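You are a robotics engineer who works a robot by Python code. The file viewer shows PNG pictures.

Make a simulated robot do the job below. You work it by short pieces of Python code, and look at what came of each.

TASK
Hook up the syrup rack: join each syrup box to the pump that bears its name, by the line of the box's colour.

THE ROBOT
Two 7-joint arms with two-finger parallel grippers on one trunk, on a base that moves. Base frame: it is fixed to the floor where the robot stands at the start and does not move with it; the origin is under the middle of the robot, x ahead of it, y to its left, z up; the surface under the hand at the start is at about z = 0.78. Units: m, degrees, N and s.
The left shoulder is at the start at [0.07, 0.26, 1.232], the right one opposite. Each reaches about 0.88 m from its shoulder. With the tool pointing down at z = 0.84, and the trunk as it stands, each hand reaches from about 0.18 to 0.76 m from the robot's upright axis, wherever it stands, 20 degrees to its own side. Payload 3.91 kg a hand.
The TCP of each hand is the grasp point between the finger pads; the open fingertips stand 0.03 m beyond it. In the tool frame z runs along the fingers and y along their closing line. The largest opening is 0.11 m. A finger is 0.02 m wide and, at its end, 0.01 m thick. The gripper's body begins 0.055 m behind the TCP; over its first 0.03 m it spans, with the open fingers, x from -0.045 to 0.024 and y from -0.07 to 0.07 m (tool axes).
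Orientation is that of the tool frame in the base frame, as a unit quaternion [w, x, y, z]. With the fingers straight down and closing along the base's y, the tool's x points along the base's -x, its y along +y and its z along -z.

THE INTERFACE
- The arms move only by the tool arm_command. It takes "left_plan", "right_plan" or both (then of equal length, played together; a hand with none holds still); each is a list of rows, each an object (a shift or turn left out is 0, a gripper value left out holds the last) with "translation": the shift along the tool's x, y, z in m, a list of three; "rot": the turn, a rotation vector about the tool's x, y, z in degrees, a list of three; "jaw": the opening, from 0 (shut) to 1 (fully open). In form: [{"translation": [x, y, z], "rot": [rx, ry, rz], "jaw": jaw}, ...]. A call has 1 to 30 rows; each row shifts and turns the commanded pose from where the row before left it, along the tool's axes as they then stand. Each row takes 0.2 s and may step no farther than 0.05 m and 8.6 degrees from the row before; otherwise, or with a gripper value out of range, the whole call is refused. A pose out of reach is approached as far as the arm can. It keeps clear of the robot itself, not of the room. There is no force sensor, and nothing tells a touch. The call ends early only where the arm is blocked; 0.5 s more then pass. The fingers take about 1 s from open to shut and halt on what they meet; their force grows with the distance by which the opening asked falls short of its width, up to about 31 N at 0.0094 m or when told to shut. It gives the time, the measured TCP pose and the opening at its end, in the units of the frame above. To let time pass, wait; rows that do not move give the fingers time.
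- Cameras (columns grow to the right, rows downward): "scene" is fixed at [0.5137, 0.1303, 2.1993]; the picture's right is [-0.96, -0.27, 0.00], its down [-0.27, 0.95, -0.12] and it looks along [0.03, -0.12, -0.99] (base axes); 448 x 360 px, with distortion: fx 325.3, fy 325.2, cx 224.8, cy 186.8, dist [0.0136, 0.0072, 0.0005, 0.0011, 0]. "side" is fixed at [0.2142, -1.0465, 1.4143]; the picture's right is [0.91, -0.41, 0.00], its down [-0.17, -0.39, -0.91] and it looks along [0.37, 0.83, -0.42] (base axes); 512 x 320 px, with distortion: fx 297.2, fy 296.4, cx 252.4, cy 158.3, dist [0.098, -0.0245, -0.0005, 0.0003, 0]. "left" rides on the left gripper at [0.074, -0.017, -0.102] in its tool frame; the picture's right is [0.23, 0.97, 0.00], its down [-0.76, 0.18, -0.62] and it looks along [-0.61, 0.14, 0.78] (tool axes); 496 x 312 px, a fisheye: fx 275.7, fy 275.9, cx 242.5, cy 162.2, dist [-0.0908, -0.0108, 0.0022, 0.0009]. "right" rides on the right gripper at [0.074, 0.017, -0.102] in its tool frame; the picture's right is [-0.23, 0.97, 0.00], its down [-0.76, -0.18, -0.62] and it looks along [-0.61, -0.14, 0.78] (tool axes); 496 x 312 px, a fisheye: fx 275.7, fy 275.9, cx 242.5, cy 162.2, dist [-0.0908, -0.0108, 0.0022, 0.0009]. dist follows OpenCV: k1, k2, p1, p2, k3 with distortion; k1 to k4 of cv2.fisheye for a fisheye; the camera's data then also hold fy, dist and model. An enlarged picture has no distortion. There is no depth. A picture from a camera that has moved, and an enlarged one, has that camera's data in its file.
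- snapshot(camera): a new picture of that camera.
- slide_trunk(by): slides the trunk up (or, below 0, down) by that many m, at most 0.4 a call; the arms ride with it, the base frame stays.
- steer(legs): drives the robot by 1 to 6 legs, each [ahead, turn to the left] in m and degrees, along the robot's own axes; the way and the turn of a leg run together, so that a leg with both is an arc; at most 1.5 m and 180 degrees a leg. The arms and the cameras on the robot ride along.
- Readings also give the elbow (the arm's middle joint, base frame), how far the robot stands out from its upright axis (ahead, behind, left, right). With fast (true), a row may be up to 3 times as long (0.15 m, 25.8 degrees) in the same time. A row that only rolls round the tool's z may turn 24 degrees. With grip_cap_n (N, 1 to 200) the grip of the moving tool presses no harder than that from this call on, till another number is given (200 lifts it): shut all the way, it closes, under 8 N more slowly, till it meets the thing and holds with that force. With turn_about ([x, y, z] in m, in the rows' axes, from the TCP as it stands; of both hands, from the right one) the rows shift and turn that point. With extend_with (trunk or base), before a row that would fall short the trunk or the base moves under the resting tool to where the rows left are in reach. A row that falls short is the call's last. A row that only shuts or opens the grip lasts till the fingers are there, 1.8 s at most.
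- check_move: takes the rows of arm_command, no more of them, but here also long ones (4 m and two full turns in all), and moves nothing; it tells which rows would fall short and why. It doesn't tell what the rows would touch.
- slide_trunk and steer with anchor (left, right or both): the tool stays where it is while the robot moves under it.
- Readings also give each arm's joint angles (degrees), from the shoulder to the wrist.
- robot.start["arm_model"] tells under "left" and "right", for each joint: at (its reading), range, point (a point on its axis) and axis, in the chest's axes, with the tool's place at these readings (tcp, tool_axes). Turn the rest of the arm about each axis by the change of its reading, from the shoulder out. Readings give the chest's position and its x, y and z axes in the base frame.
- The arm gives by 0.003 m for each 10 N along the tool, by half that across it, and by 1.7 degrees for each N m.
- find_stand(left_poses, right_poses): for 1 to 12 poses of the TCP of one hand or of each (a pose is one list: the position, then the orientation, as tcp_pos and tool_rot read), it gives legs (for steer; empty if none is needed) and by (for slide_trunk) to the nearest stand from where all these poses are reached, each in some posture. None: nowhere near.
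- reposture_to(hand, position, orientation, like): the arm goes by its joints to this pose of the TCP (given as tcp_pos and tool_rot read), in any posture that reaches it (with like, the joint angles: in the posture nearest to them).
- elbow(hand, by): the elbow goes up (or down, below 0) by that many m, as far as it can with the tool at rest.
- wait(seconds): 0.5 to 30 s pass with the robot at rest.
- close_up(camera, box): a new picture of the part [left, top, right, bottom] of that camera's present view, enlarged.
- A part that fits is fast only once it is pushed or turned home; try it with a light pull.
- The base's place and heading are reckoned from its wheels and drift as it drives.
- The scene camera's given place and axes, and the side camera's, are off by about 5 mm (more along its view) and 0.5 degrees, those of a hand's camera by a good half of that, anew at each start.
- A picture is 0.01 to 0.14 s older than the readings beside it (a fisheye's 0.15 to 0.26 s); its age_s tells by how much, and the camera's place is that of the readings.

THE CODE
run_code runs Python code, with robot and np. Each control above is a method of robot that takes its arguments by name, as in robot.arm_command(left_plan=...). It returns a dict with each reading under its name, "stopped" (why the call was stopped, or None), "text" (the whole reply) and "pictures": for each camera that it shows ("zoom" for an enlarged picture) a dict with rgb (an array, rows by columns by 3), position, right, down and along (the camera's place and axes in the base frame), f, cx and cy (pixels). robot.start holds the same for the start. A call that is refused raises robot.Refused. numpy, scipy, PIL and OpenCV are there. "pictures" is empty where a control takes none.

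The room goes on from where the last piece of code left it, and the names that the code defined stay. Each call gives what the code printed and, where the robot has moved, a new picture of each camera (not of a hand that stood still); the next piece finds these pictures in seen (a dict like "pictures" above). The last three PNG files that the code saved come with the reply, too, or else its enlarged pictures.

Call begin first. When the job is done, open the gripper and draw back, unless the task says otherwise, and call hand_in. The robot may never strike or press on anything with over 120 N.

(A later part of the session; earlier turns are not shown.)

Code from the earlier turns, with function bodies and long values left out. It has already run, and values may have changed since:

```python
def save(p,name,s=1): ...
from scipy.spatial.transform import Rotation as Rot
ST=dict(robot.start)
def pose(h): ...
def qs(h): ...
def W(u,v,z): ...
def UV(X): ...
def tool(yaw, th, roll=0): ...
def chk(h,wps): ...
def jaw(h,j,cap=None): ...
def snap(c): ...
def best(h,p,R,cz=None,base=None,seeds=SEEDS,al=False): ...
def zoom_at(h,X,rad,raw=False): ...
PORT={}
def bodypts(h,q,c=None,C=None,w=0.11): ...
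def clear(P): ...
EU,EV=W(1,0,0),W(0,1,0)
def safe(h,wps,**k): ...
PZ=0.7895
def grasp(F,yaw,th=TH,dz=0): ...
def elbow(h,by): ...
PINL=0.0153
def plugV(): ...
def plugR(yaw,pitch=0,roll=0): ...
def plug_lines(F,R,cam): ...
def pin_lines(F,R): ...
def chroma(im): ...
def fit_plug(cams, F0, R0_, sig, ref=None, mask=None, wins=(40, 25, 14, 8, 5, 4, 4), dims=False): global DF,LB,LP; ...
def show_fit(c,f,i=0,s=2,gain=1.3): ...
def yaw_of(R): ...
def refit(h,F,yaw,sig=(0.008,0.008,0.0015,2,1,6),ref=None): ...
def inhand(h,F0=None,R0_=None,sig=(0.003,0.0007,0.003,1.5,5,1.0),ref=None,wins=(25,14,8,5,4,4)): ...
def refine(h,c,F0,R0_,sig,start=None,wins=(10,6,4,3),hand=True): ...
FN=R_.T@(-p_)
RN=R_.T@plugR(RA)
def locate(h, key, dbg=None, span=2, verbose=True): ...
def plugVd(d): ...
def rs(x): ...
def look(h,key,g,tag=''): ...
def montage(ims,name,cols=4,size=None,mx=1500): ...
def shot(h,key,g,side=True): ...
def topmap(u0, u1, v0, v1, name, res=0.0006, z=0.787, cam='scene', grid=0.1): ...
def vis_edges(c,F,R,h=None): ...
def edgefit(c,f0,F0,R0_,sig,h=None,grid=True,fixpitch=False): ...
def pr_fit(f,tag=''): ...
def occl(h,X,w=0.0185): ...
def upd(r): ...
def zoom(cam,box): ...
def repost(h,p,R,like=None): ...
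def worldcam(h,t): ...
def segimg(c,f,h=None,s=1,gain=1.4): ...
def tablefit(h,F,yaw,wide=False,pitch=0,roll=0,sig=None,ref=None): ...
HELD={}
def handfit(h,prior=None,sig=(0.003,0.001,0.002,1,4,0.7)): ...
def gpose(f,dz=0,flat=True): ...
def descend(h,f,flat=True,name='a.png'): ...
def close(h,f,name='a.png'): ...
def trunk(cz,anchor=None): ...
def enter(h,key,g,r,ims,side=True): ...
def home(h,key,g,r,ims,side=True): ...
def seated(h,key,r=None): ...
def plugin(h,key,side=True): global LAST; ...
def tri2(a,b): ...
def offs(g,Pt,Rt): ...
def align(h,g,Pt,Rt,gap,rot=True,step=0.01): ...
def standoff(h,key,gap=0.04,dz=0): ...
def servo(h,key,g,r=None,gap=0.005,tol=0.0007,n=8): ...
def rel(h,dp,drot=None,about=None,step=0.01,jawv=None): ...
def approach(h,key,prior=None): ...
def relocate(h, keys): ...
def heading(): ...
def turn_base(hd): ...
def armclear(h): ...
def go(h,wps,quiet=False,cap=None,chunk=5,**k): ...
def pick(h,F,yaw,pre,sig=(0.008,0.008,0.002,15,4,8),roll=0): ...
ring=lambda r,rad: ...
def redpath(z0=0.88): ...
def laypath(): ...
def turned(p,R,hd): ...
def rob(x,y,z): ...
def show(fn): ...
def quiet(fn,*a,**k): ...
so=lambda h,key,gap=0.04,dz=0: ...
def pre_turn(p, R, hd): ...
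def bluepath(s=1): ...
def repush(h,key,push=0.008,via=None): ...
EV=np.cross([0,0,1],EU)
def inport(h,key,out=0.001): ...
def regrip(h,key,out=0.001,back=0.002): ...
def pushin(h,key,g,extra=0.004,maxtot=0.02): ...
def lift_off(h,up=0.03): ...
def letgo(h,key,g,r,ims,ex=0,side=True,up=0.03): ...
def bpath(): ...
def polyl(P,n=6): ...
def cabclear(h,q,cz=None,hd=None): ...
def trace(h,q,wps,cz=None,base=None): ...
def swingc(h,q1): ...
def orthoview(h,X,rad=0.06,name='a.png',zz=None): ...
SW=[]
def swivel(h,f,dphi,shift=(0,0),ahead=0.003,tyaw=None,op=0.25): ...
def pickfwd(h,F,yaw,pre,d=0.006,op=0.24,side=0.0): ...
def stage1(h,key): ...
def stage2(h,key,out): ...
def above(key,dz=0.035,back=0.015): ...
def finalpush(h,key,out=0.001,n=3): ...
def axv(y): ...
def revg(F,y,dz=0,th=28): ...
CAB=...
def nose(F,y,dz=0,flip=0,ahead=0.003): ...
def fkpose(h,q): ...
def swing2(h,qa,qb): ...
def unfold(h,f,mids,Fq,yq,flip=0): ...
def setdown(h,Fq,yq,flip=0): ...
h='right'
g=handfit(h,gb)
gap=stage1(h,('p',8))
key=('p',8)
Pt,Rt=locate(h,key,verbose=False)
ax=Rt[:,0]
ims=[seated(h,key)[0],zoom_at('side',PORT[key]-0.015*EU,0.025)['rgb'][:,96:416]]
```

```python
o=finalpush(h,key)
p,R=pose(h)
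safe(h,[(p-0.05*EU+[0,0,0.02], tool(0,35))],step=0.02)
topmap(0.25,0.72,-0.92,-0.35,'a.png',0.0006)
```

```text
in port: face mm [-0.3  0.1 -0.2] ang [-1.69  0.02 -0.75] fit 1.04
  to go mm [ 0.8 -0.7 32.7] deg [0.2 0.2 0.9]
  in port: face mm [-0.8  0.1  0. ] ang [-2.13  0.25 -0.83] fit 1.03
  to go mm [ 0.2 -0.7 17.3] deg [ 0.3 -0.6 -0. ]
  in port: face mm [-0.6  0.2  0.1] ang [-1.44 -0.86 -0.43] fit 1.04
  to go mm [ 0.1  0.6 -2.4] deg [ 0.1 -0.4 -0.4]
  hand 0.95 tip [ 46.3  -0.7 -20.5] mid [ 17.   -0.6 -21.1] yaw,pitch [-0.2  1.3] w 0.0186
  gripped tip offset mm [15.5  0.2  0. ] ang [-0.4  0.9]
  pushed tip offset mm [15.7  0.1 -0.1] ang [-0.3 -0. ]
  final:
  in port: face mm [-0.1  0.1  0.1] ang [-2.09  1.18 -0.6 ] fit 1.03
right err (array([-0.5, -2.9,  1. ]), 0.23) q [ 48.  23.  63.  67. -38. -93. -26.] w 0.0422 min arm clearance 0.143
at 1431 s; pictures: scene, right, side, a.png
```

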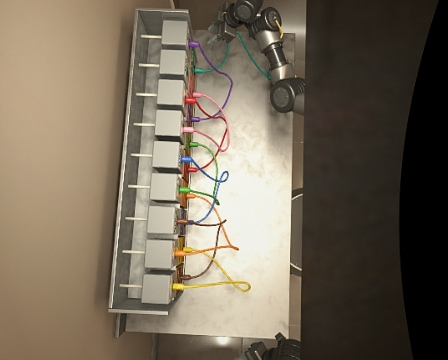

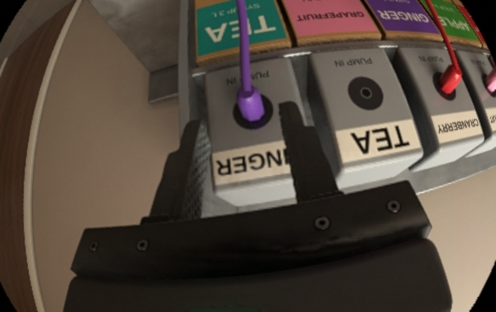

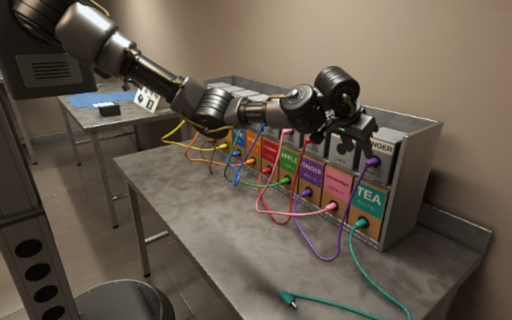

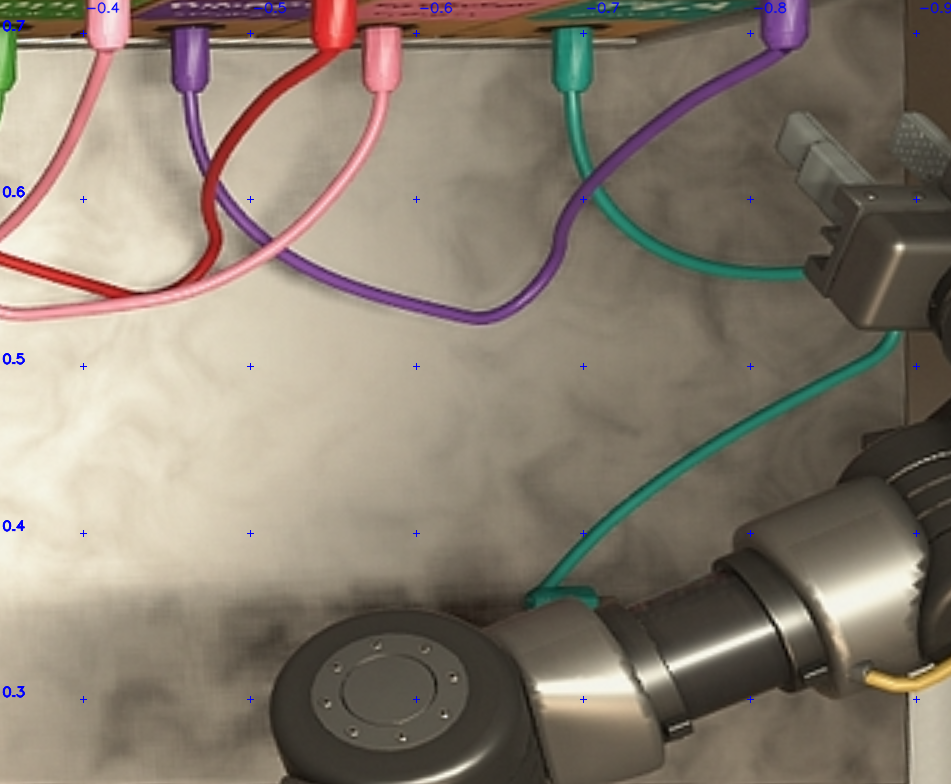

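```python
def poly(pts,n=8):
    P=np.array([W(*p) for p in pts]); return np.concatenate([np.linspace(a,b,n,endpoint=False) for a,b in zip(P[:-1],P[1:])]+[P[-1:]])
CAB=np.concatenate([CAB,poly([(0.69,-0.34,1.056),(0.655,-0.34,1.056),(0.54,-0.32,0.87),(0.54,-0.44,0.85),(0.655,-0.56,0.85)],5),poly([(0.69,-0.67,1.056),(0.655,-0.67,1.056),(0.57,-0.66,0.86),(0.53,-0.63,0.80),(0.57,-0.5,0.81),(0.655,-0.45,0.85)],5)])
Ft=W(0.357,-0.722,PZ)
Fq=W(0.38,-0.55,PZ)
HELD[h]=dict(F=FN.copy(),R=RN.copy())
pS,RS=so(h,('p',7),0.055); pH,RH=so(h,('p',7),-0.016)
print('p7',best(h,pS,RS,al=True))
for yq in (45,60,75):
    print('pick',yq,best(h,*grasp(Fq,yq),al=True))
wp=[(W(0.47,-0.68,1.06),tool(-15,25)),(W(0.39,-0.70,0.96),tool(-60,10)),nose(Ft,-90,0.07),nose(Ft,-90,0),nose(Ft,-90,0.03),nose(W(0.35,-0.68,PZ),-50,0.10),nose(W(0.35,-0.62,PZ),20,0.10),nose(W(0.37,-0.57,PZ),65,0.05),nose(Fq,65,0)]
trace(h,qs(h),[pose(h)]+wp); print(chk(h,wp))
```

```text
p7 [(43, array([ 74.,  71., -91.,  86., -41., -12., 101.])), (20, array([ 37.,   7.,  43.,  88.,  25., -95., -67.])), (7, array([103.,  19., 137.,  85.,  48., -15., 165.])), (4, array([  78.,    5.,   93.,   78.,   79.,  -44., -168.]))]
pick 45 [(61, array([ 15.,  65., -72.,  63., -10.,  25.,  43.])), (22, array([ 22.,  13.,  98.,  56., -44., -93., -92.])), (9, array([ 37.,  24., 102.,  40.,  75., -70., 153.]))]
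pick 60 [(50, array([ 27.,  62., -84.,  52., -17.,  37.,  29.])), (24, array([ 20.,  21.,  89.,  42., -50., -91., -93.])), (16, array([ 36.,  30.,  94.,  24.,  68., -69., 155.]))]
pick 75 [(39, array([  37.,   57., -100.,   41.,  -20.,   49.,   19.])), (24, array([  22.,   26.,   80.,   32.,  -40.,  -91., -109.])), (5, array([ 35.,  31.,  77.,  17.,  52., -79., 167.]))]
  1 [ 0.47 -0.68  1.06] 14 [  30.   17.   58.   89.    5. -101.  -49.] 0.143 lines 0.077
  2 [ 0.39 -0.7   0.96] 14 [ 15.  22.  51.  80.   1. -96.   6.] 0.143 lines 0.129
  3 [ 0.36 -0.73  0.88] 14 [ 24.  28.  52.  50.  38. -85.  -4.] 0.143 lines 0.138
  4 [ 0.36 -0.73  0.81] 14 [ 21.  32.  53.  33.  -3. -71.  35.] 0.143 lines 0.136
  5 [ 0.36 -0.73  0.84] 14 [ 17.  32.  54.  43. -18. -78.  49.] 0.143 lines 0.136
  6 [ 0.35 -0.68  0.91] 14 [ 16.  22.  63.  72. -29. -99.  16.] 0.143 lines 0.132
  7 [ 0.35 -0.62  0.91] 12 [  10.   14.   49.   86.    8. -103.  -77.] 0.143 lines 0.149
  8 [ 0.37 -0.57  0.86] 12 [   8.    9.   47.   84.   -2.  -96. -109.] 0.143 lines 0.11
  9 [ 0.38 -0.55  0.81] 12 [  8.  12.  46.  72. -37. -85. -74.] 0.143 lines 0.102
every row is in reach
at 1431 s; pictures: scene, side
```

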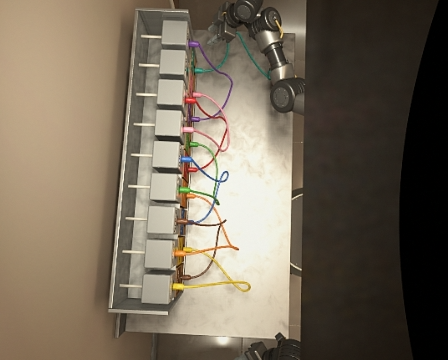

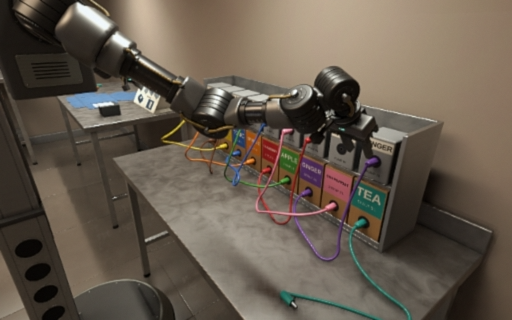

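```python
jaw(h,0.25,cap=200)
ok=safe(h,wp[:2]+[nose(Ft,-90,0.045)],step=0.025,ang=6)
f=tablefit(h,Ft,-90,wide=True,sig=[.008,.008,.002,15,4,8])
f=tablefit(h,f['F'],f['yaw'],roll=f['roll'])
montage([f['im'],orthoview(h,W(0.36,-0.71,PZ),0.05)],'a.png',size=500)
```

```text
right err (array([-0.1,  3.9, -0.2]), 0.19) q [ 18.  28.  55.  50.   0. -83.  32.] w 0.0272 min arm clearance 0.170
  table 124 132 1.09 [ 0.3591 -0.7179  0.7913] yaw -90.3 pitch 0.4 roll -2.4
  table 170 186 1.09 [ 0.3592 -0.7178  0.7917] yaw -90.3 pitch 0.2 roll -2.3
at 1437 s; pictures: scene, right, side, a.png
```

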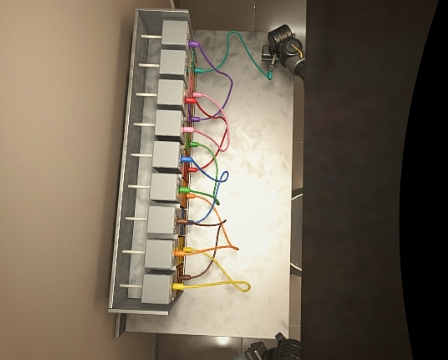

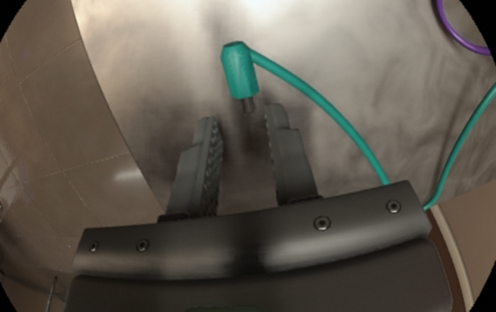

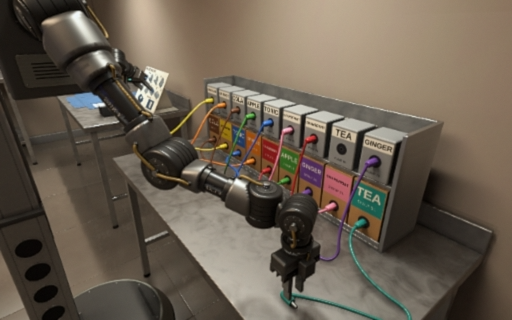

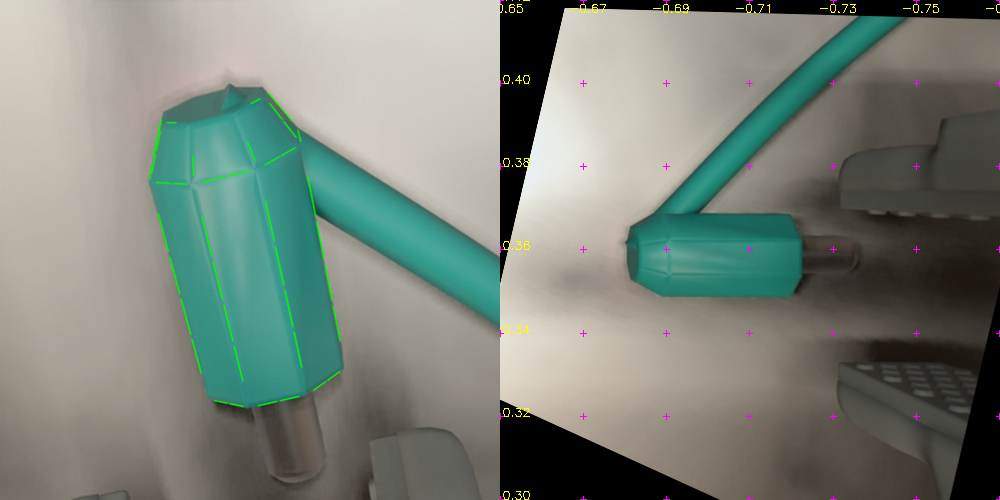

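```python
F0,y0=f['F'].copy(),f['yaw']
go(h,[nose(F0,y0,0.02)],step=0.012,quiet=True)
f1=tablefit(h,F0,y0,roll=f['roll']); F0,y0=f1['F'].copy(),f1['yaw']
go(h,[nose(F0,y0,0.001,ahead=0.002)],step=0.008)
a=snap(h)['rgb']
jaw(h,0.0,cap=200); print(ST['right_gripper_width'])
if 0.016<ST['right_gripper_width']<0.0205:
    go(h,[nose(F0,y0,0.02),nose(F0+0.01*EU,y0,0.11)],step=0.015)
montage([a,snap(h)['rgb']],'a.png',size=500)
```

```text
table 166 183 1.04 [ 0.3593 -0.7184  0.7886] yaw -89.9 pitch -0.6 roll -2.9
right err (array([-0.4, -1.3,  0.8]), 0.32) q [ 21.  31.  54.  35.   1. -72.  32.] w 0.0272 min arm clearance 0.128
0.0187
right err (array([-2.3,  2.3,  1.3]), 0.12) q [ 18.  27.  54.  64.   2. -96.  32.] w 0.0187 min arm clearance 0.185
at 1443 s; pictures: scene, right, side, a.png
```

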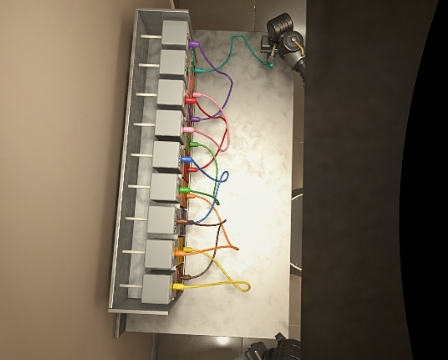

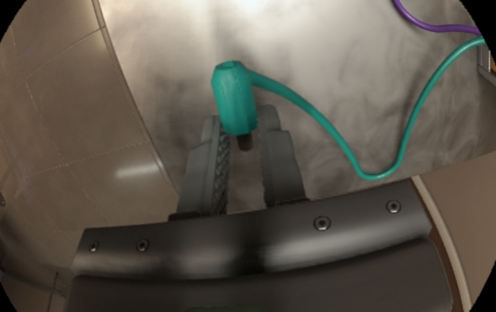

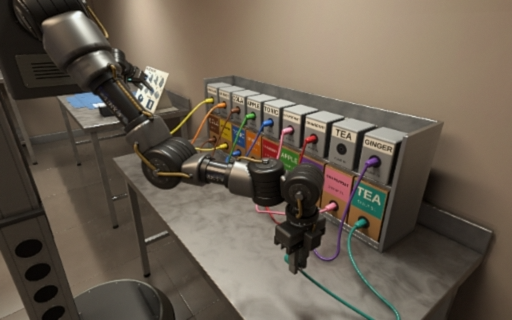

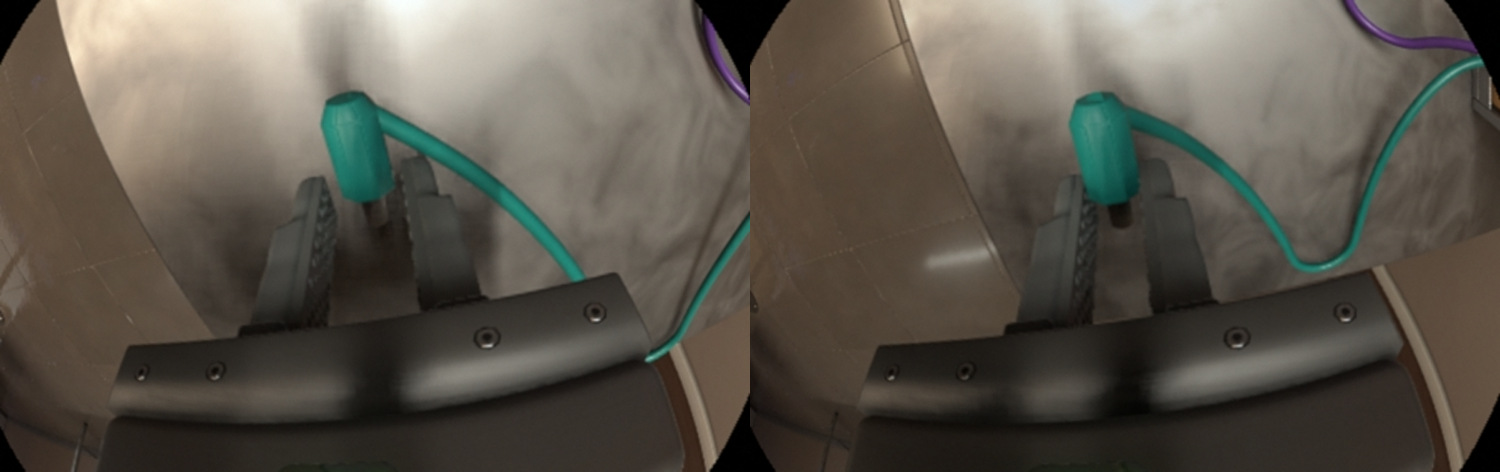

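```python
Fq=W(0.375,-0.53,PZ); yq=62
wp=[nose(W(0.39,-0.72,PZ),-85,0.15),nose(W(0.40,-0.69,PZ),-30,0.15),nose(W(0.40,-0.66,PZ),20,0.14),nose(W(0.39,-0.62,PZ),yq,0.10),nose(W(0.38,-0.57,PZ),yq,0.05),nose(Fq,yq,0.012)]
trace(h,qs(h),[pose(h)]+wp)
ok=safe(h,wp[:2],step=0.015,ang=6); a=snap(h)['rgb']
if ok: ok=safe(h,wp[2:],step=0.015,ang=6)
robot.wait(seconds=1.5)
montage([a,snap(h)['rgb']],'a.png',size=500)
```

```text
1 [ 0.39 -0.72  0.96] 14 [  21.   29.   51.   65.   -0. -101.   30.] 0.251 lines 0.144
  2 [ 0.4  -0.69  0.96] 12 [  20.   25.   49.   71.   -1. -103.  -22.] 0.239 lines 0.136
  3 [ 0.4  -0.66  0.95] 10 [  18.   21.   47.   77.    2. -105.  -71.] 0.238 lines 0.146
  4 [ 0.39 -0.62  0.91] 10 [  14.   16.   47.   81.    0. -101. -110.] 0.238 lines 0.11
  5 [ 0.38 -0.57  0.86] 10 [   9.   10.   45.   82.   -0.  -95. -106.] 0.238 lines 0.101
  6 [ 0.38 -0.53  0.82] 10 [  7.   9.  48.  78. -37. -89. -72.] 0.238 lines 0.101
right err (array([ 1. , -0.8, -1.2]), 0.17) q [  26.   28.   64.   62.  -57. -104.   20.] w 0.0187 min arm clearance 0.237
CHECK right hand would fall short: row 2, 3, 4, 5, 6, 7 (row 2: the arm would meet the robot's body; short by 0.012 m and 16.0 degrees; another posture of the arm reaches the last pose; with extend_with the robot looks for a place from which the rows are in reach)
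at 1449 s; pictures: scene, right, side, a.png
```

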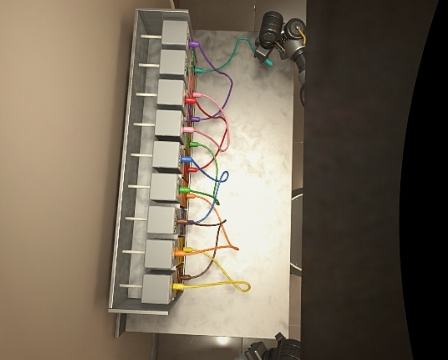

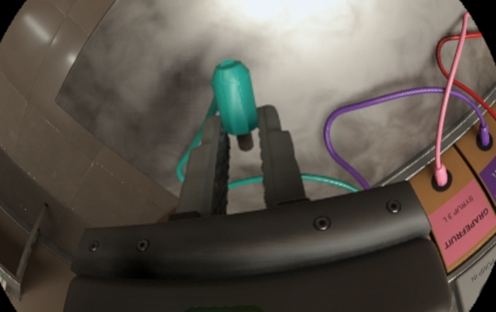

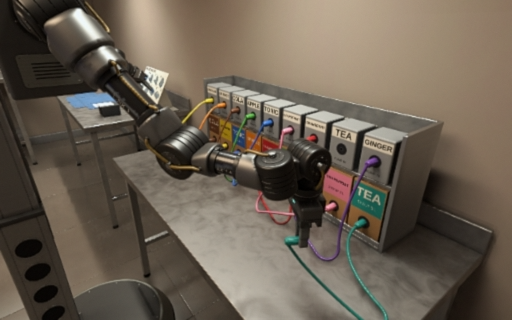

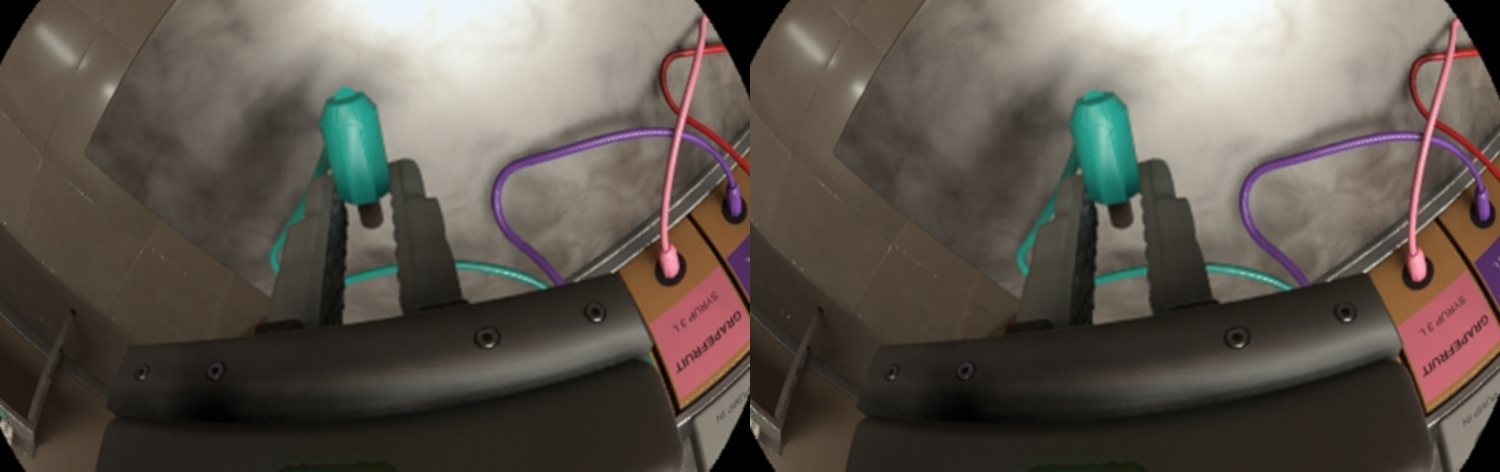

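```python
print(ST.keys())
print(ST['chest position'], [ (k,ST[k]) for k in ST if 'elbow' in k])
print(robot.start['arm_model']['right']['slides'])
for dz in (0.10,0.07):
    w2=[nose(W(0.40,-0.69,PZ),-30,dz),nose(W(0.40,-0.66,PZ),20,dz),nose(W(0.39,-0.62,PZ),yq,0.06),nose(W(0.38,-0.57,PZ),yq,0.04),nose(Fq,yq,0.012)]
    print(dz,chk(h,w2))
print(best(h,*pose(h),al=True))
```

```text
dict_keys(['stopped', 'text', 'clock', 'left_tcp_pos', 'left_tool_rot', 'left_gripper_width', 'left_joint angles', 'left_elbow', 'right_tcp_pos', 'right_tool_rot', 'right_gripper_width', 'right_joint angles', 'right_elbow', 'trunk travel left (down, up)', 'robot x, y, heading', 'stands out', 'chest position', 'chest axes', 'pictures', 'arm_model', 'taken', "right joints allow a turn about the tool's z of", "left joints allow a turn about the tool's z of", 'right hand out of reach, approached as far as the arm can', 'left hand out of reach, approached as far as the arm can', 'cut short', 'stopped in row 3 (left hand)', 'stopped in row 4 (left hand)', 'stopped in row 1 (left hand)'])
[ 0.0022 -0.0075  1.4154] [('left_elbow', array([0.0766, 0.626 , 1.3232])), ('right_elbow', array([ 0.3324, -0.4029,  1.1338]))]
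[False, False, False, False, False, False, False]
0.1 every row is in reach
0.07 every row is in reach
[(30, array([  70.,   72., -107.,   62.,  -54.,   10.,  116.])), (17, array([  75.,   31.,  118.,   58.,   67.,   -1., -151.])), (12, array([  21.,   26.,   49.,   71.,    1., -103.,  -23.]))]
at 1449 s; pictures: scene, side
```

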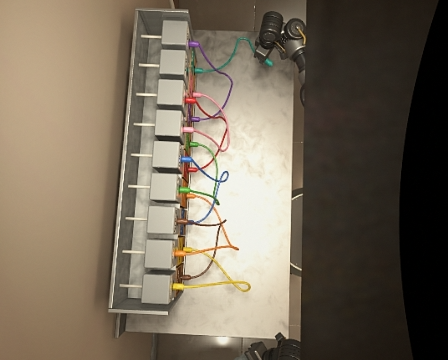

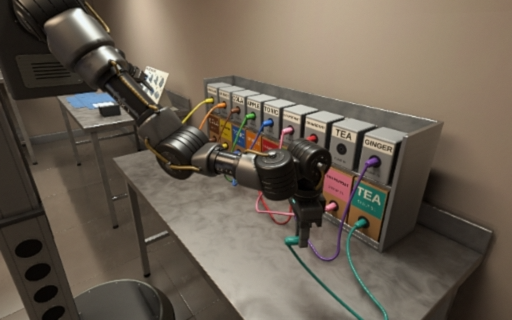

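```python
w2=[nose(W(0.40,-0.68,PZ),-22,0.095),nose(W(0.40,-0.66,PZ),20,0.085),nose(W(0.39,-0.62,PZ),yq,0.06),nose(W(0.38,-0.57,PZ),yq,0.04),nose(Fq,yq,0.012)]
ok=safe(h,w2,step=0.015,ang=6)
robot.wait(seconds=1.5)
montage([snap(h)['rgb']],'a.png',size=700)
```

```text
right err (array([-0.4, -1.6,  1.4]), 0.25) q [  8.  15.  47.  72. -66. -85. -43.] w 0.0187 min arm clearance 0.140
at 1459 s; pictures: scene, right, side, a.png
```

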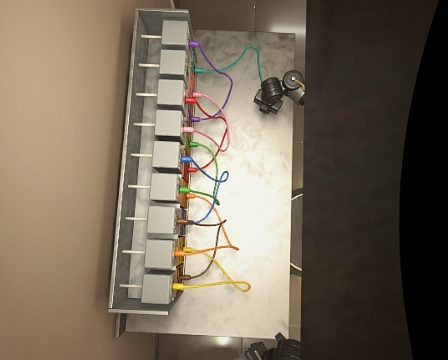

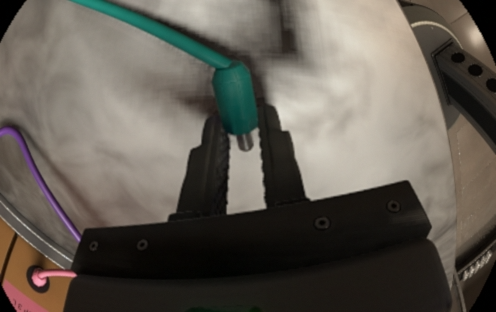

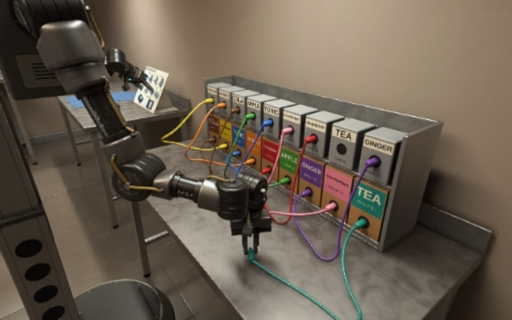

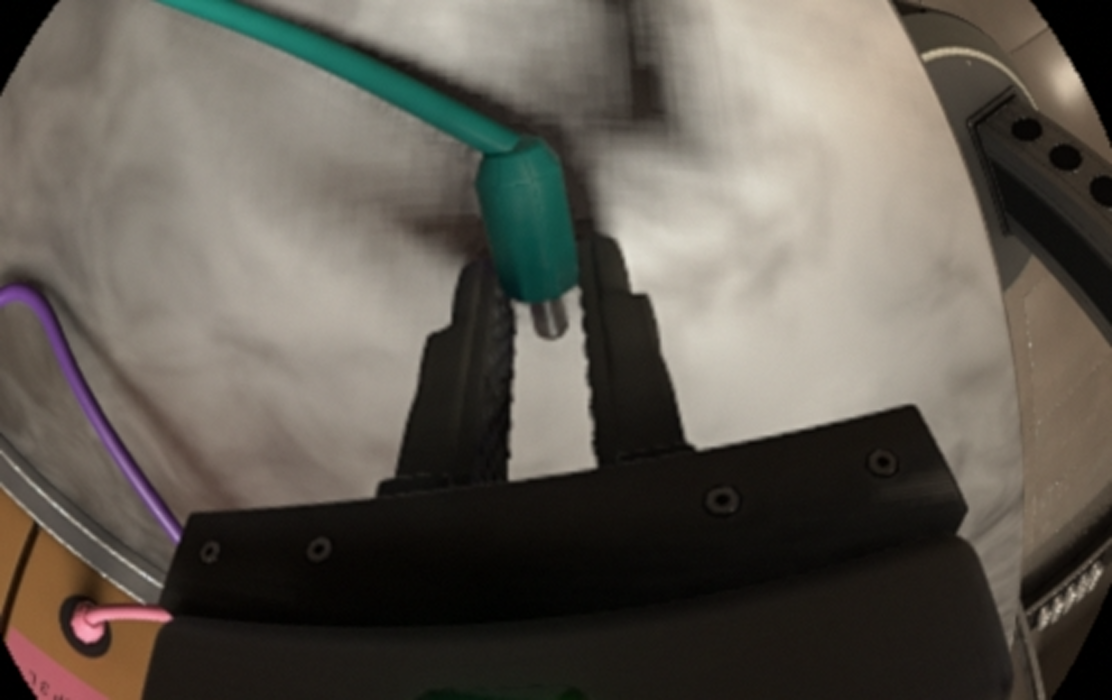

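```python
yq=70
safe(h,[nose(Fq,yq,0.010)],step=0.01,ang=4)
SW.clear(); setdown(h,Fq+[0,0,0],yq)
f=tablefit(h,Fq,yq,wide=True,sig=[.008,.008,.002,15,4,8])
montage([f['im'],orthoview(h,f['F']-0.03*axv(f['yaw']),0.05)],'a.png',size=500)
Fk,yk=f['F'].copy(),f['yaw']; Fk[2]=PZ
print(best(h,*grasp(Fk,yk),al=True)); print(best(h,*grasp(Fk,yk,dz=0.12),al=True))
```

```text
right err (array([ 0.6,  0.1, -1.2]), 0.27) q [  7.  16.  44.  71. -68. -83. -46.] w 0.0187 min arm clearance 0.136
  table 125 127 1.12 [ 0.3747 -0.5299  0.7938] yaw 67.5 pitch -0.1 roll -1.9
[(51, array([ 30.,  62., -87.,  53., -21.,  37.,  23.])), (20, array([ 21.,  20.,  88.,  43., -52., -95., -96.])), (15, array([ 34.,  26.,  82.,  28.,  69., -79., 154.]))]
[(55, array([ 35.,  79., -81.,  80., -29.,  28.,  27.])), (3, array([ 74.,  41., 144.,  68.,  79.,   4.,  90.]))]
at 1463 s; pictures: scene, right, side, a.png
```

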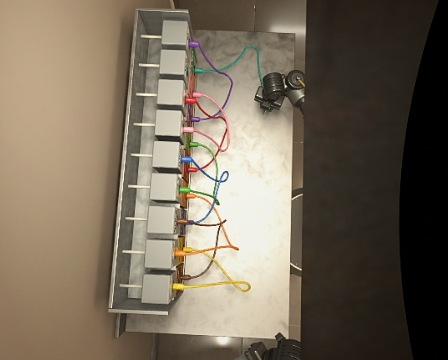

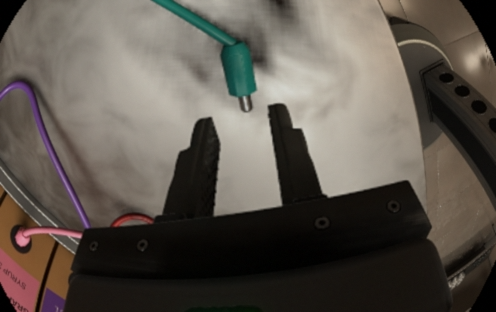

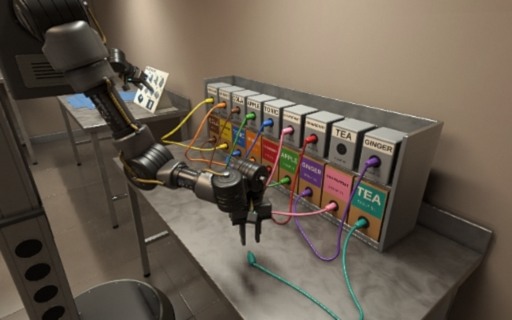

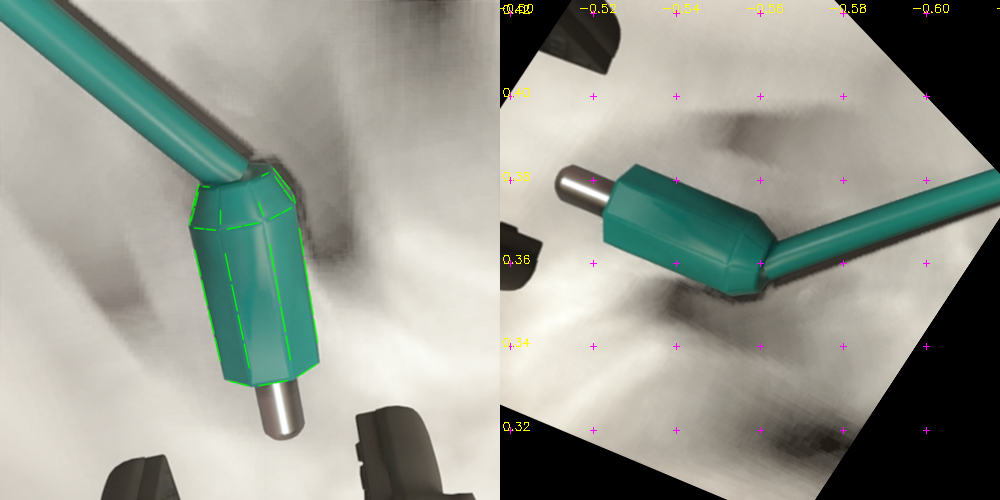

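```python
safe(h,[nose(W(0.36,-0.55,PZ),60,0.12)],step=0.02)
pB=grasp(Fk,yk,dz=0.15)
al=best(h,*pB,al=True); print(al); q1=al[0][1]
print(swingc(h,q1))
for t in np.linspace(0,1,9): print(UV(fkpose(h,qs(h)+(q1-qs(h))*t)[0]))
```

```text
right err (array([1.4, 0.6, 0.1]), 0.25) q [  23.    2.   76.   94.  -62. -115.  -74.] w 0.03 min arm clearance 0.227
[(52, array([ 37.,  83., -81.,  85., -32.,  28.,  28.])), (4, array([ 82.,  42., 143.,  76.,  76.,   9.,  85.]))]
[-0.03   0.123  0.009]
[ 0.3622 -0.5481  0.9336]
[ 0.4924 -0.6004  1.0301]
[ 0.5957 -0.5927  1.1207]
[ 0.6628 -0.5447  1.1716]
[ 0.6884 -0.4886  1.1682]
[ 0.6692 -0.4548  1.1186]
[ 0.6045 -0.4594  1.0479]
[ 0.4975 -0.4996  0.9868]
[ 0.3574 -0.5565  0.9603]
at 1464 s; pictures: scene, right, side
```

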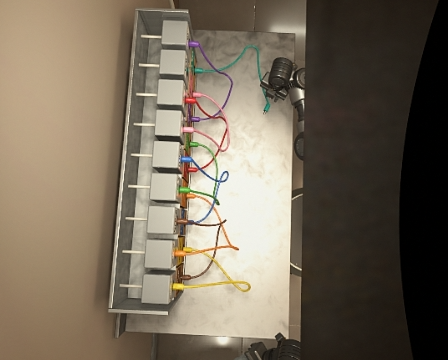

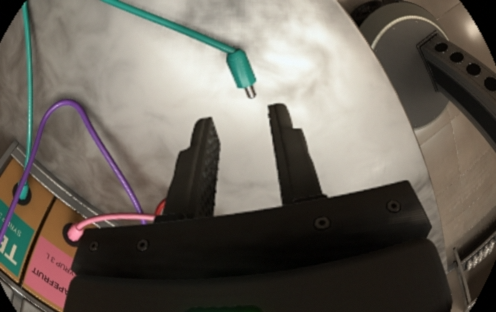

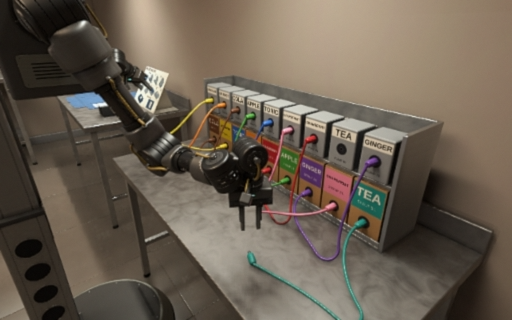

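```python
from scipy.optimize import least_squares
RG=np.array(robot.start['arm_model']['right']['range'])
def ik3(h,p,R,q,q3):
    def full(x): return np.r_[x[:2],q3,x[2:]]
    def res(x):
        P,Q=fkpose(h,full(x)); return np.r_[(P-p)*500,np.degrees(Rot.from_matrix(Q.T@R).as_rotvec())]
    s=least_squares(res,np.r_[q[:2],q[3:]]); qq=full(s.x)
    return qq,s.cost,np.minimum(qq-RG[:,0],RG[:,1]-qq).min()
for PP in [(W(0.36,-0.56,0.95),tool(20,15)),(W(0.36,-0.56,0.93),tool(0,0)),(W(0.37,-0.58,0.98),tool(-20,25))]:
    q=qs(h); print('---')
    for q3 in (60,40,20,0,-20,-40,-60,-80):
        q,c,m=ik3(h,*PP,q,q3); print(q.round(),round(c,3),round(m))
```

```text
---
[  14.    3.   60.  102.   12. -109.  -89.] 0.0 6
[   6.   12.   40.   99.   53. -112. -109.] 0.0 3
[   1.   25.   20.   94.   89. -122. -123.] 0.0 -7
[  -0.   39.    0.   88.  112. -136. -127.] 0.0 -28
[   2.   49.  -20.   84.  128. -149. -124.] 0.0 -44
[   9.   56.  -40.   81.  139. -158. -118.] 0.0 -55
[  18.   61.  -60.   78.  148. -165. -113.] 0.0 -64
[  29.   63.  -80.   77.  155. -170. -107.] 0.0 -71
---
[  14.    5.   60.   96.  -29. -110.  -30.] 0.0 5
[   6.   11.   40.   97.   15. -109.  -54.] 0.0 6
[   2.   22.   20.   93.   58. -113.  -76.] 0.0 2
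[   3.   34.    0.   86.   90. -124.  -91.] 0.0 -9
[   7.   44.  -20.   80.  109. -137.  -95.] 0.0 -25
[  13.   51.  -40.   76.  122. -149.  -93.] 0.0 -38
[  22.   55.  -60.   73.  131. -159.  -90.] 0.0 -47
[  32.   57.  -80.   70.  139. -167.  -85.] 0.0 -55
---
[ 14.  -1.  60. 110.  21. -98. -60.] 0.0 17
[   7.    9.   40.  107.   66. -101.  -82.] 0.0 14
[   1.   24.   20.  102.  103. -111.  -94.] 0.0 -19
[  -2.   39.    0.   98.  125. -123.  -92.] 0.0 -41
[   0.   51.  -20.   96.  139. -132.  -86.] 0.0 -55
[   7.   59.  -40.   94.  149. -138.  -79.] 0.0 -65
[  17.   64.  -60.   93.  156. -142.  -72.] 0.0 -72
[  29.   66.  -80.   92.  163. -145.  -67.] 0.0 -79
at 1464 s; pictures: none, as the robot has not moved
```

```python
q0=qs(h)
def seg(qa,qb,n=9):
    out=[];T=[]
    for t in np.linspace(0,1,n):
        q=qa+(qb-qa)*t; P=bodypts(h,q); out.append((*clear(P),cabclear(h,q))); T.append(UV(fkpose(h,q)[0]))
    return np.min(out,0),np.array(T)
tgt=W(0.36,-0.58,0.99)
def via(t):
    ql=q0+(q1-q0)*t
    def res(q): return np.r_[(fkpose(h,q)[0]-tgt)*1500,(q-ql)*[1,1,1,1,1,0.7,1], np.maximum(0,15-np.minimum(q-RG[:,0],RG[:,1]-q))*5]
    return least_squares(res,ql).x
chain=[q0]+[via(t) for t in (0.25,0.5,0.75)]+[q1]
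for a,b in zip(chain[:-1],chain[1:]):
    m,T=seg(a,b); P,Q=fkpose(h,b); print(b.round(),m.round(3),T.min(0).round(2),T.max(0).round(2),'tool z',UV(Q[:,2]).round(2))
```

```text
[   1.   13.   44.  110.  -57. -100.  -48.] [0.252 0.123 0.156] [ 0.35 -0.59  0.93] [ 0.36 -0.55  0.99] tool z [ 0.1  -0.49 -0.86]
[  1.  75. -20. 104. -69. -30. -23.] [0.129 0.157 0.105] [ 0.36 -0.59  0.99] [ 0.49 -0.54  1.04] tool z [ 0.15 -0.16 -0.98]
[ 23.  84. -51.  94. -54.   2.   3.] [0.253 0.165 0.186] [ 0.36 -0.58  0.98] [ 0.37 -0.57  0.99] tool z [ 0.11  0.19 -0.98]
[ 37.  83. -81.  85. -32.  28.  28.] [0.259 0.149 0.176] [ 0.36 -0.58  0.96] [ 0.36 -0.56  0.99] tool z [ 0.2   0.51 -0.84]
at 1464 s; pictures: none, as the robot has not moved
```

```python
for b in chain[1:]:
    m,T=seg(qs(h),b)
    if m.min()<0.07: print('too close',m); break
    try: r=repost(h,*fkpose(h,b),like=b)
    except robot.Refused as e: print('refused',e); break
    if r['stopped'] or np.abs(qs(h)-b).max()>25: print('differs'); break
```

```text
repost None (array([0.9, 0. , 1.1]), 0.24) [   0.   14.   43.  111.  -54. -100.  -50.]
repost None (array([ 0.1, -1.7,  1.5]), 0.18) [  1.  75. -20. 104. -69. -29. -23.]
repost None (array([-0.4, -0.7,  0.4]), 0.2) [ 20.  84. -48.  94. -55.   2.   2.]
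repost None (array([ 0.7,  0.1, -1.1]), 0.24) [ 32.  83. -75.  85. -34.  28.  27.]
at 1471 s; pictures: scene, right, side
```

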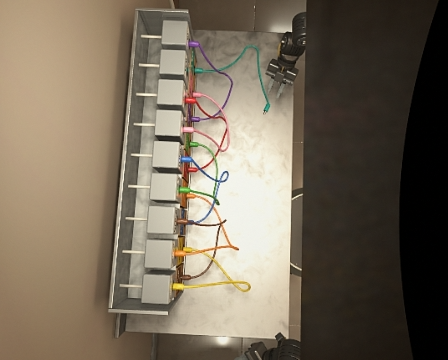

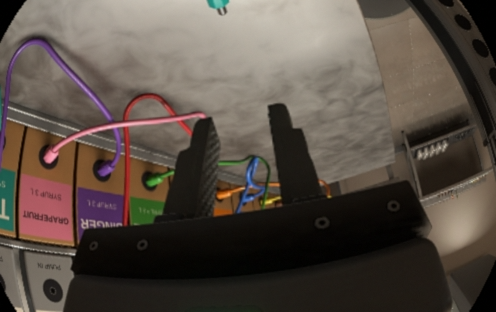

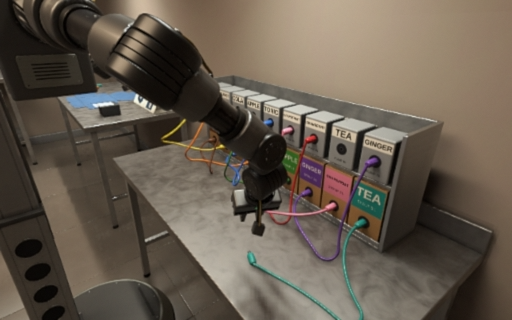

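```python
out=pickfwd(h,Fk,yk,[],d=-0.001,op=0.30)
print(qs(h).round())
```

```text
right err (array([ 0.3, -0.5,  2.5]), 0.21) q [ 29.  69. -80.  65. -27.  32.  22.] w 0.0335 min arm clearance 0.149
  table 106 119 1.02 [ 0.3748 -0.531   0.7904] yaw 67.7 pitch -0.4 roll -3.2
  table 122 143 0.97 [ 0.3764 -0.5286  0.7902] yaw 68.3 pitch -0.1 roll -2.9
  plug off nominal mm [  2.8  -1.3 -20.1]
  table 104 134 1.01 [ 0.3746 -0.5304  0.7905] yaw 67.7 pitch -0.2 roll 0.0
  plug off nominal mm [-0.2  1.4  1.1]
[ 28.  61. -82.  52. -25.  37.  18.]
at 1476 s; pictures: scene, right, side, a.png
```

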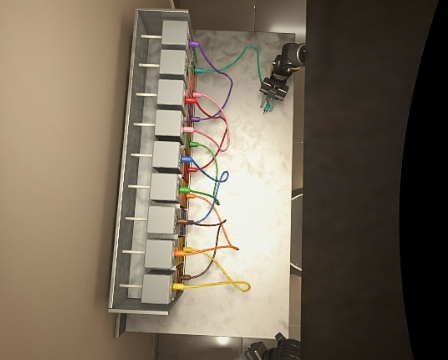

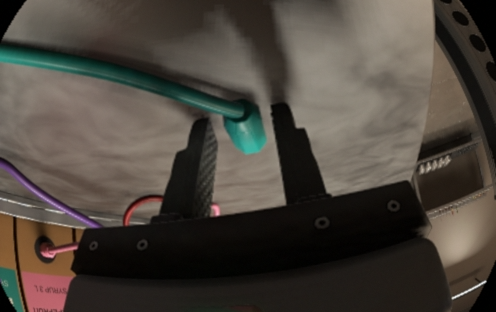

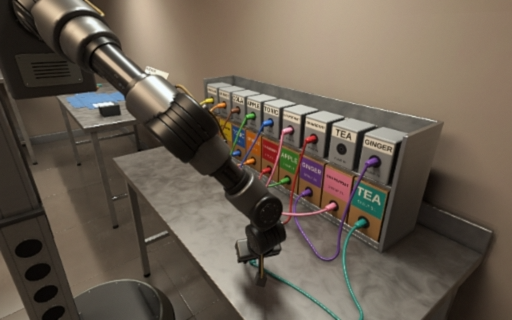

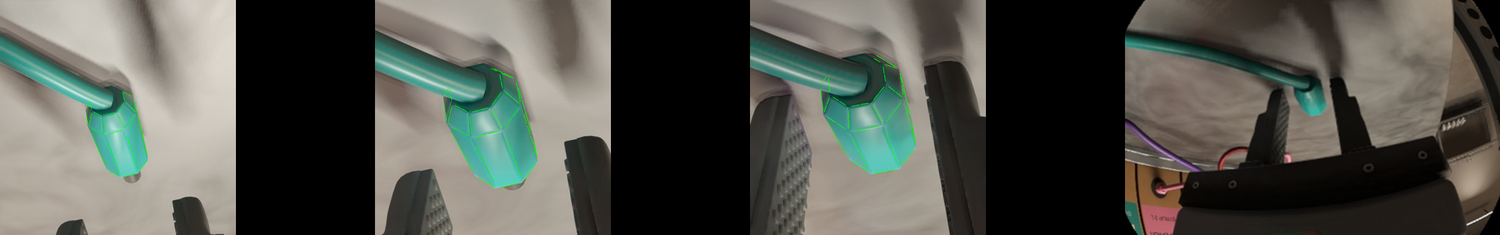

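```python
f,o=out
p,R=pose(h); f['Ft']=R.T@(f['F']-p); f['Rt']=R.T@f['R']; f['ims']=[f['im']]
g=close(h,f)
pS,RS=standoff(h,('p',7),0.055); pH,RH=so(h,('p',7),-0.016)
wp=[grasp(Fk,yk,dz=0.05),grasp(W(0.41,-0.56,PZ),50,dz=0.15),grasp(W(0.48,-0.57,PZ),20,dz=0.24),(pS-0.04*EU-0.005*EV,RS)]
trace(h,qs(h),[pose(h)]+wp+[(pS,RS),(pH,RH)]); print(chk(h,wp+[(pS,RS),(pH,RH)]))
```

```text
hand 0.95 tip [ 43.7  -0.4 -19.6] mid [ 14.4  -0.3 -19.8] yaw,pitch [-0.2  0.3] w 0.0182
tool tilt 32.7, clearance at home: fingers 3.7 body 20.1 mm
  1 [ 0.36 -0.56  0.86] 50 [ 31.  69. -83.  66. -25.  32.  23.] 0.311 lines 0.113
  2 [ 0.39 -0.58  0.96] 50 [ 27.  83. -71.  83. -24.  23.  44.] 0.305 lines 0.119
  3 [ 0.45 -0.58  1.05] 45 [ 29.  89. -59.  99. -28.   1.  78.] 0.265 lines 0.138
  4 [ 0.55 -0.56  1.08] 44 [ 67.  76. -86.  93. -40. -14. 101.] 0.17 lines 0.081
  5 [ 0.59 -0.56  1.08] 43 [ 72.  71. -89.  85. -41. -12. 100.] 0.13 lines 0.055
  6 [ 0.66 -0.56  1.08] 43 [ 78.  59. -95.  67. -41.  -5.  98.] 0.061 lines 0.045
every row is in reach
at 1476 s; pictures: scene, right, side, a.png
```

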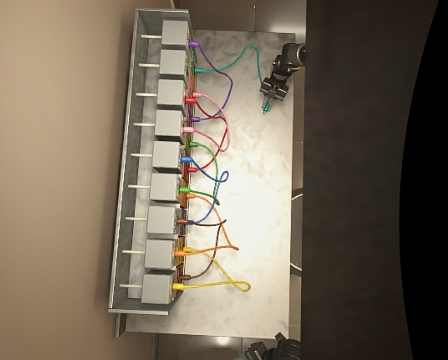

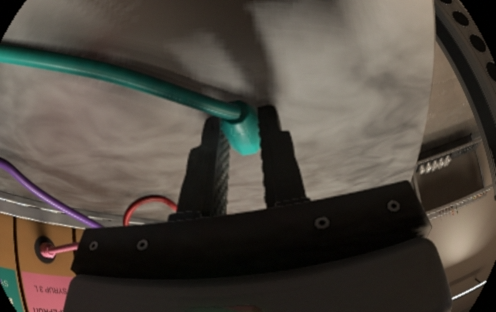

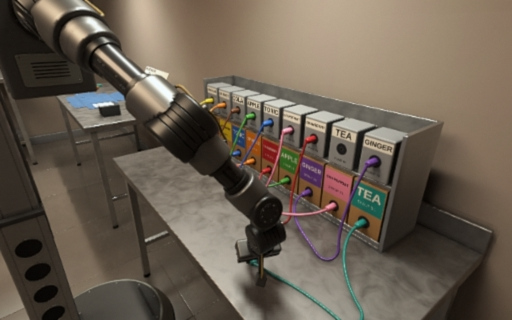

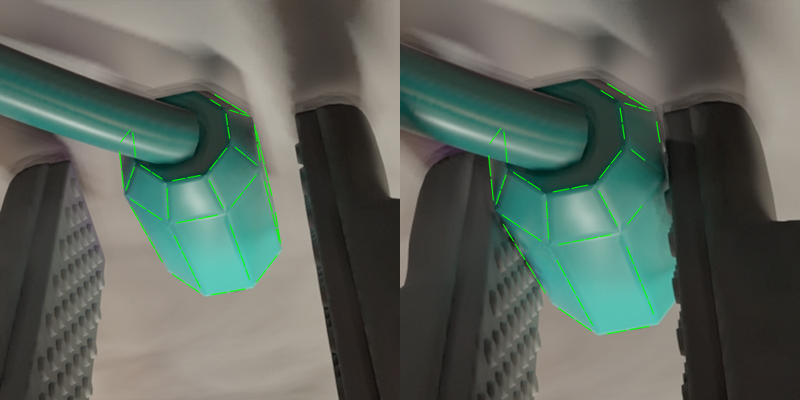

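```python
ok=safe(h,wp,step=0.02,ang=5)
g=handfit(h,HELD[h],sig=(0.003,0.001,0.003,1,8,0.7))
z=zoom_at('side',W(0.56,-0.62,0.9),0.2); save(z,'b.png',2)
montage([g['im']],'a.png',size=400)
```

```text
right err (array([-2. , -3.7, -0.3]), 0.35) q [ 47.  75. -58.  92. -47. -16.  96.] w 0.0184 min arm clearance 0.173
  hand 0.93 tip [ 43.5  -0.2 -19.6] mid [ 14.2  -0.2 -19.7] yaw,pitch [0.1 0.2] w 0.0184
at 1484 s; pictures: scene, right, side, b.png, a.png
```

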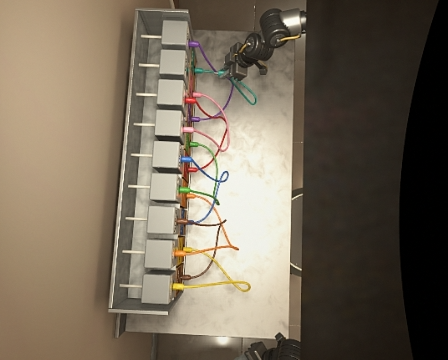

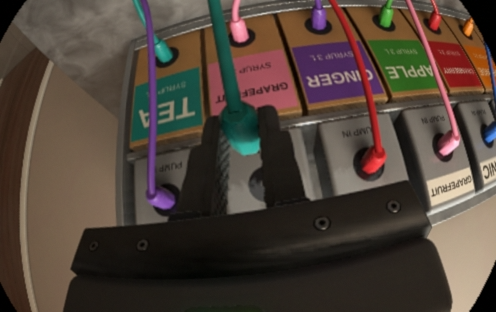

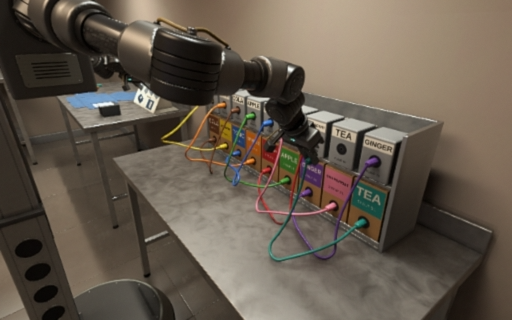

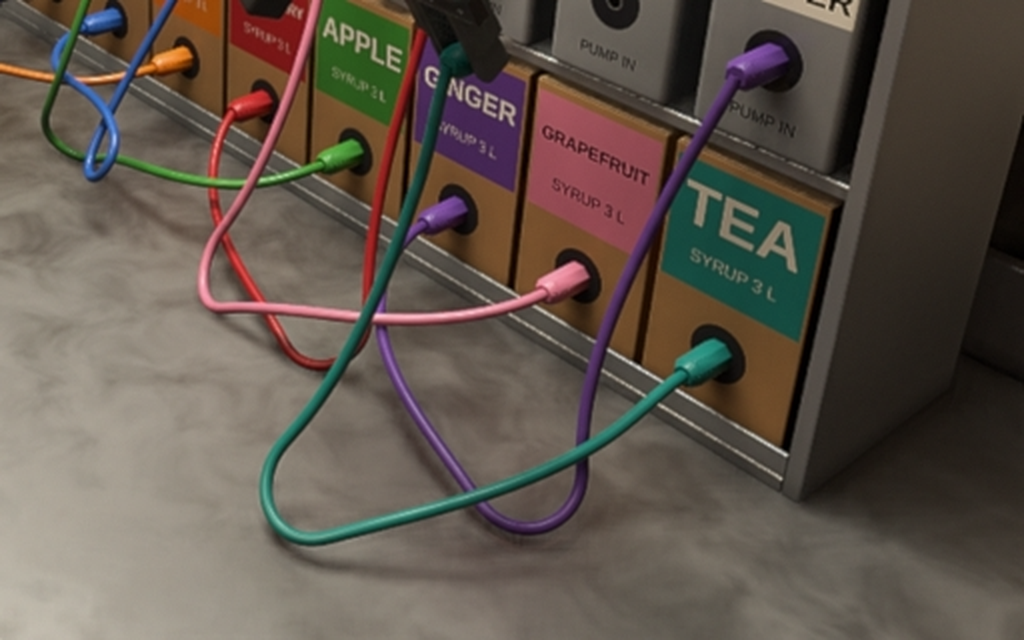

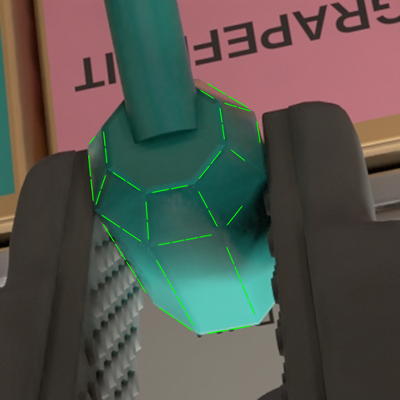

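```python
HELD[h]=g
p,R=so(h,('p',7),0.04); r=safe(h,[(p-0.005*EV,R)],step=0.02)
plugin(h,('p',7))
```

```text
right err (array([-0.8,  2.7, -2.3]), 0.29) q [ 53.  66. -58.  79. -52. -17.  91.] w 0.0184 min arm clearance 0.114
  hand 0.95 tip [ 43.   -0.  -19.3] mid [ 13.7  -0.1 -19.4] yaw,pitch [0.2 0.2] w 0.0184
  locate [(5, 85, [0.0, -6.9, 0.2]), (6, 86, [0.1, -6.5, 0.4]), (7, 55, [0.2, -6.1, 0.4]), (8, 87, [0.2, -5.7, 0.4])] -> [ 0.9 -6.2  0.1] [-0.02 -0.    0.01]
start [-42.2   3.8  -2.3] [-0.1 -0.1] [ 53.  66. -58.  79. -52. -17.  91.]
  hand 0.93 tip [ 43.4  -0.1 -19.5] mid [ 14.1  -0.2 -19.6] yaw,pitch [0.1 0.3] w 0.0184
  at tip offset mm [-15.7   0.7   1. ] ang [-0.1 -0. ]
  at tip offset mm [-6.  -0.5 -0.3] ang [-0. -0.]
  entered tip offset mm [ 3.6 -0.   0.4] ang [-0.1 -0.2]
  hand 0.94 tip [ 43.5  -0.2 -19.5] mid [ 14.2  -0.2 -19.7] yaw,pitch [0.1 0.3] w 0.0184
  by new fit [ 3.9 -0.1  0.3] [-0.1 -0.1]
  pushed tip offset mm [15.1 -0.1  0.4] ang [ 0.2 -0.8]
  hand 0.94 tip [ 43.4  -0.1 -19.6] mid [ 14.1  -0.2 -19.7] yaw,pitch [0.1 0.1] w 0.0184
  by new fit [15.2 -0.2  0.2]
  in port: face mm [-0.2 -0.   0.3] ang [-0.01  0.67  0.34] fit 1.0
  after light pull:
  in port: face mm [-1.1  0.1  0.1] ang [-2.13  0.41 -0.66] fit 1.03
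  seated ('p', 7) face offset mm [-1.23  0.04  0.02] ang [-1.75  0.44 -0.64] 1.03
ok True
at 1499 s; pictures: scene, right, side, a.png
```

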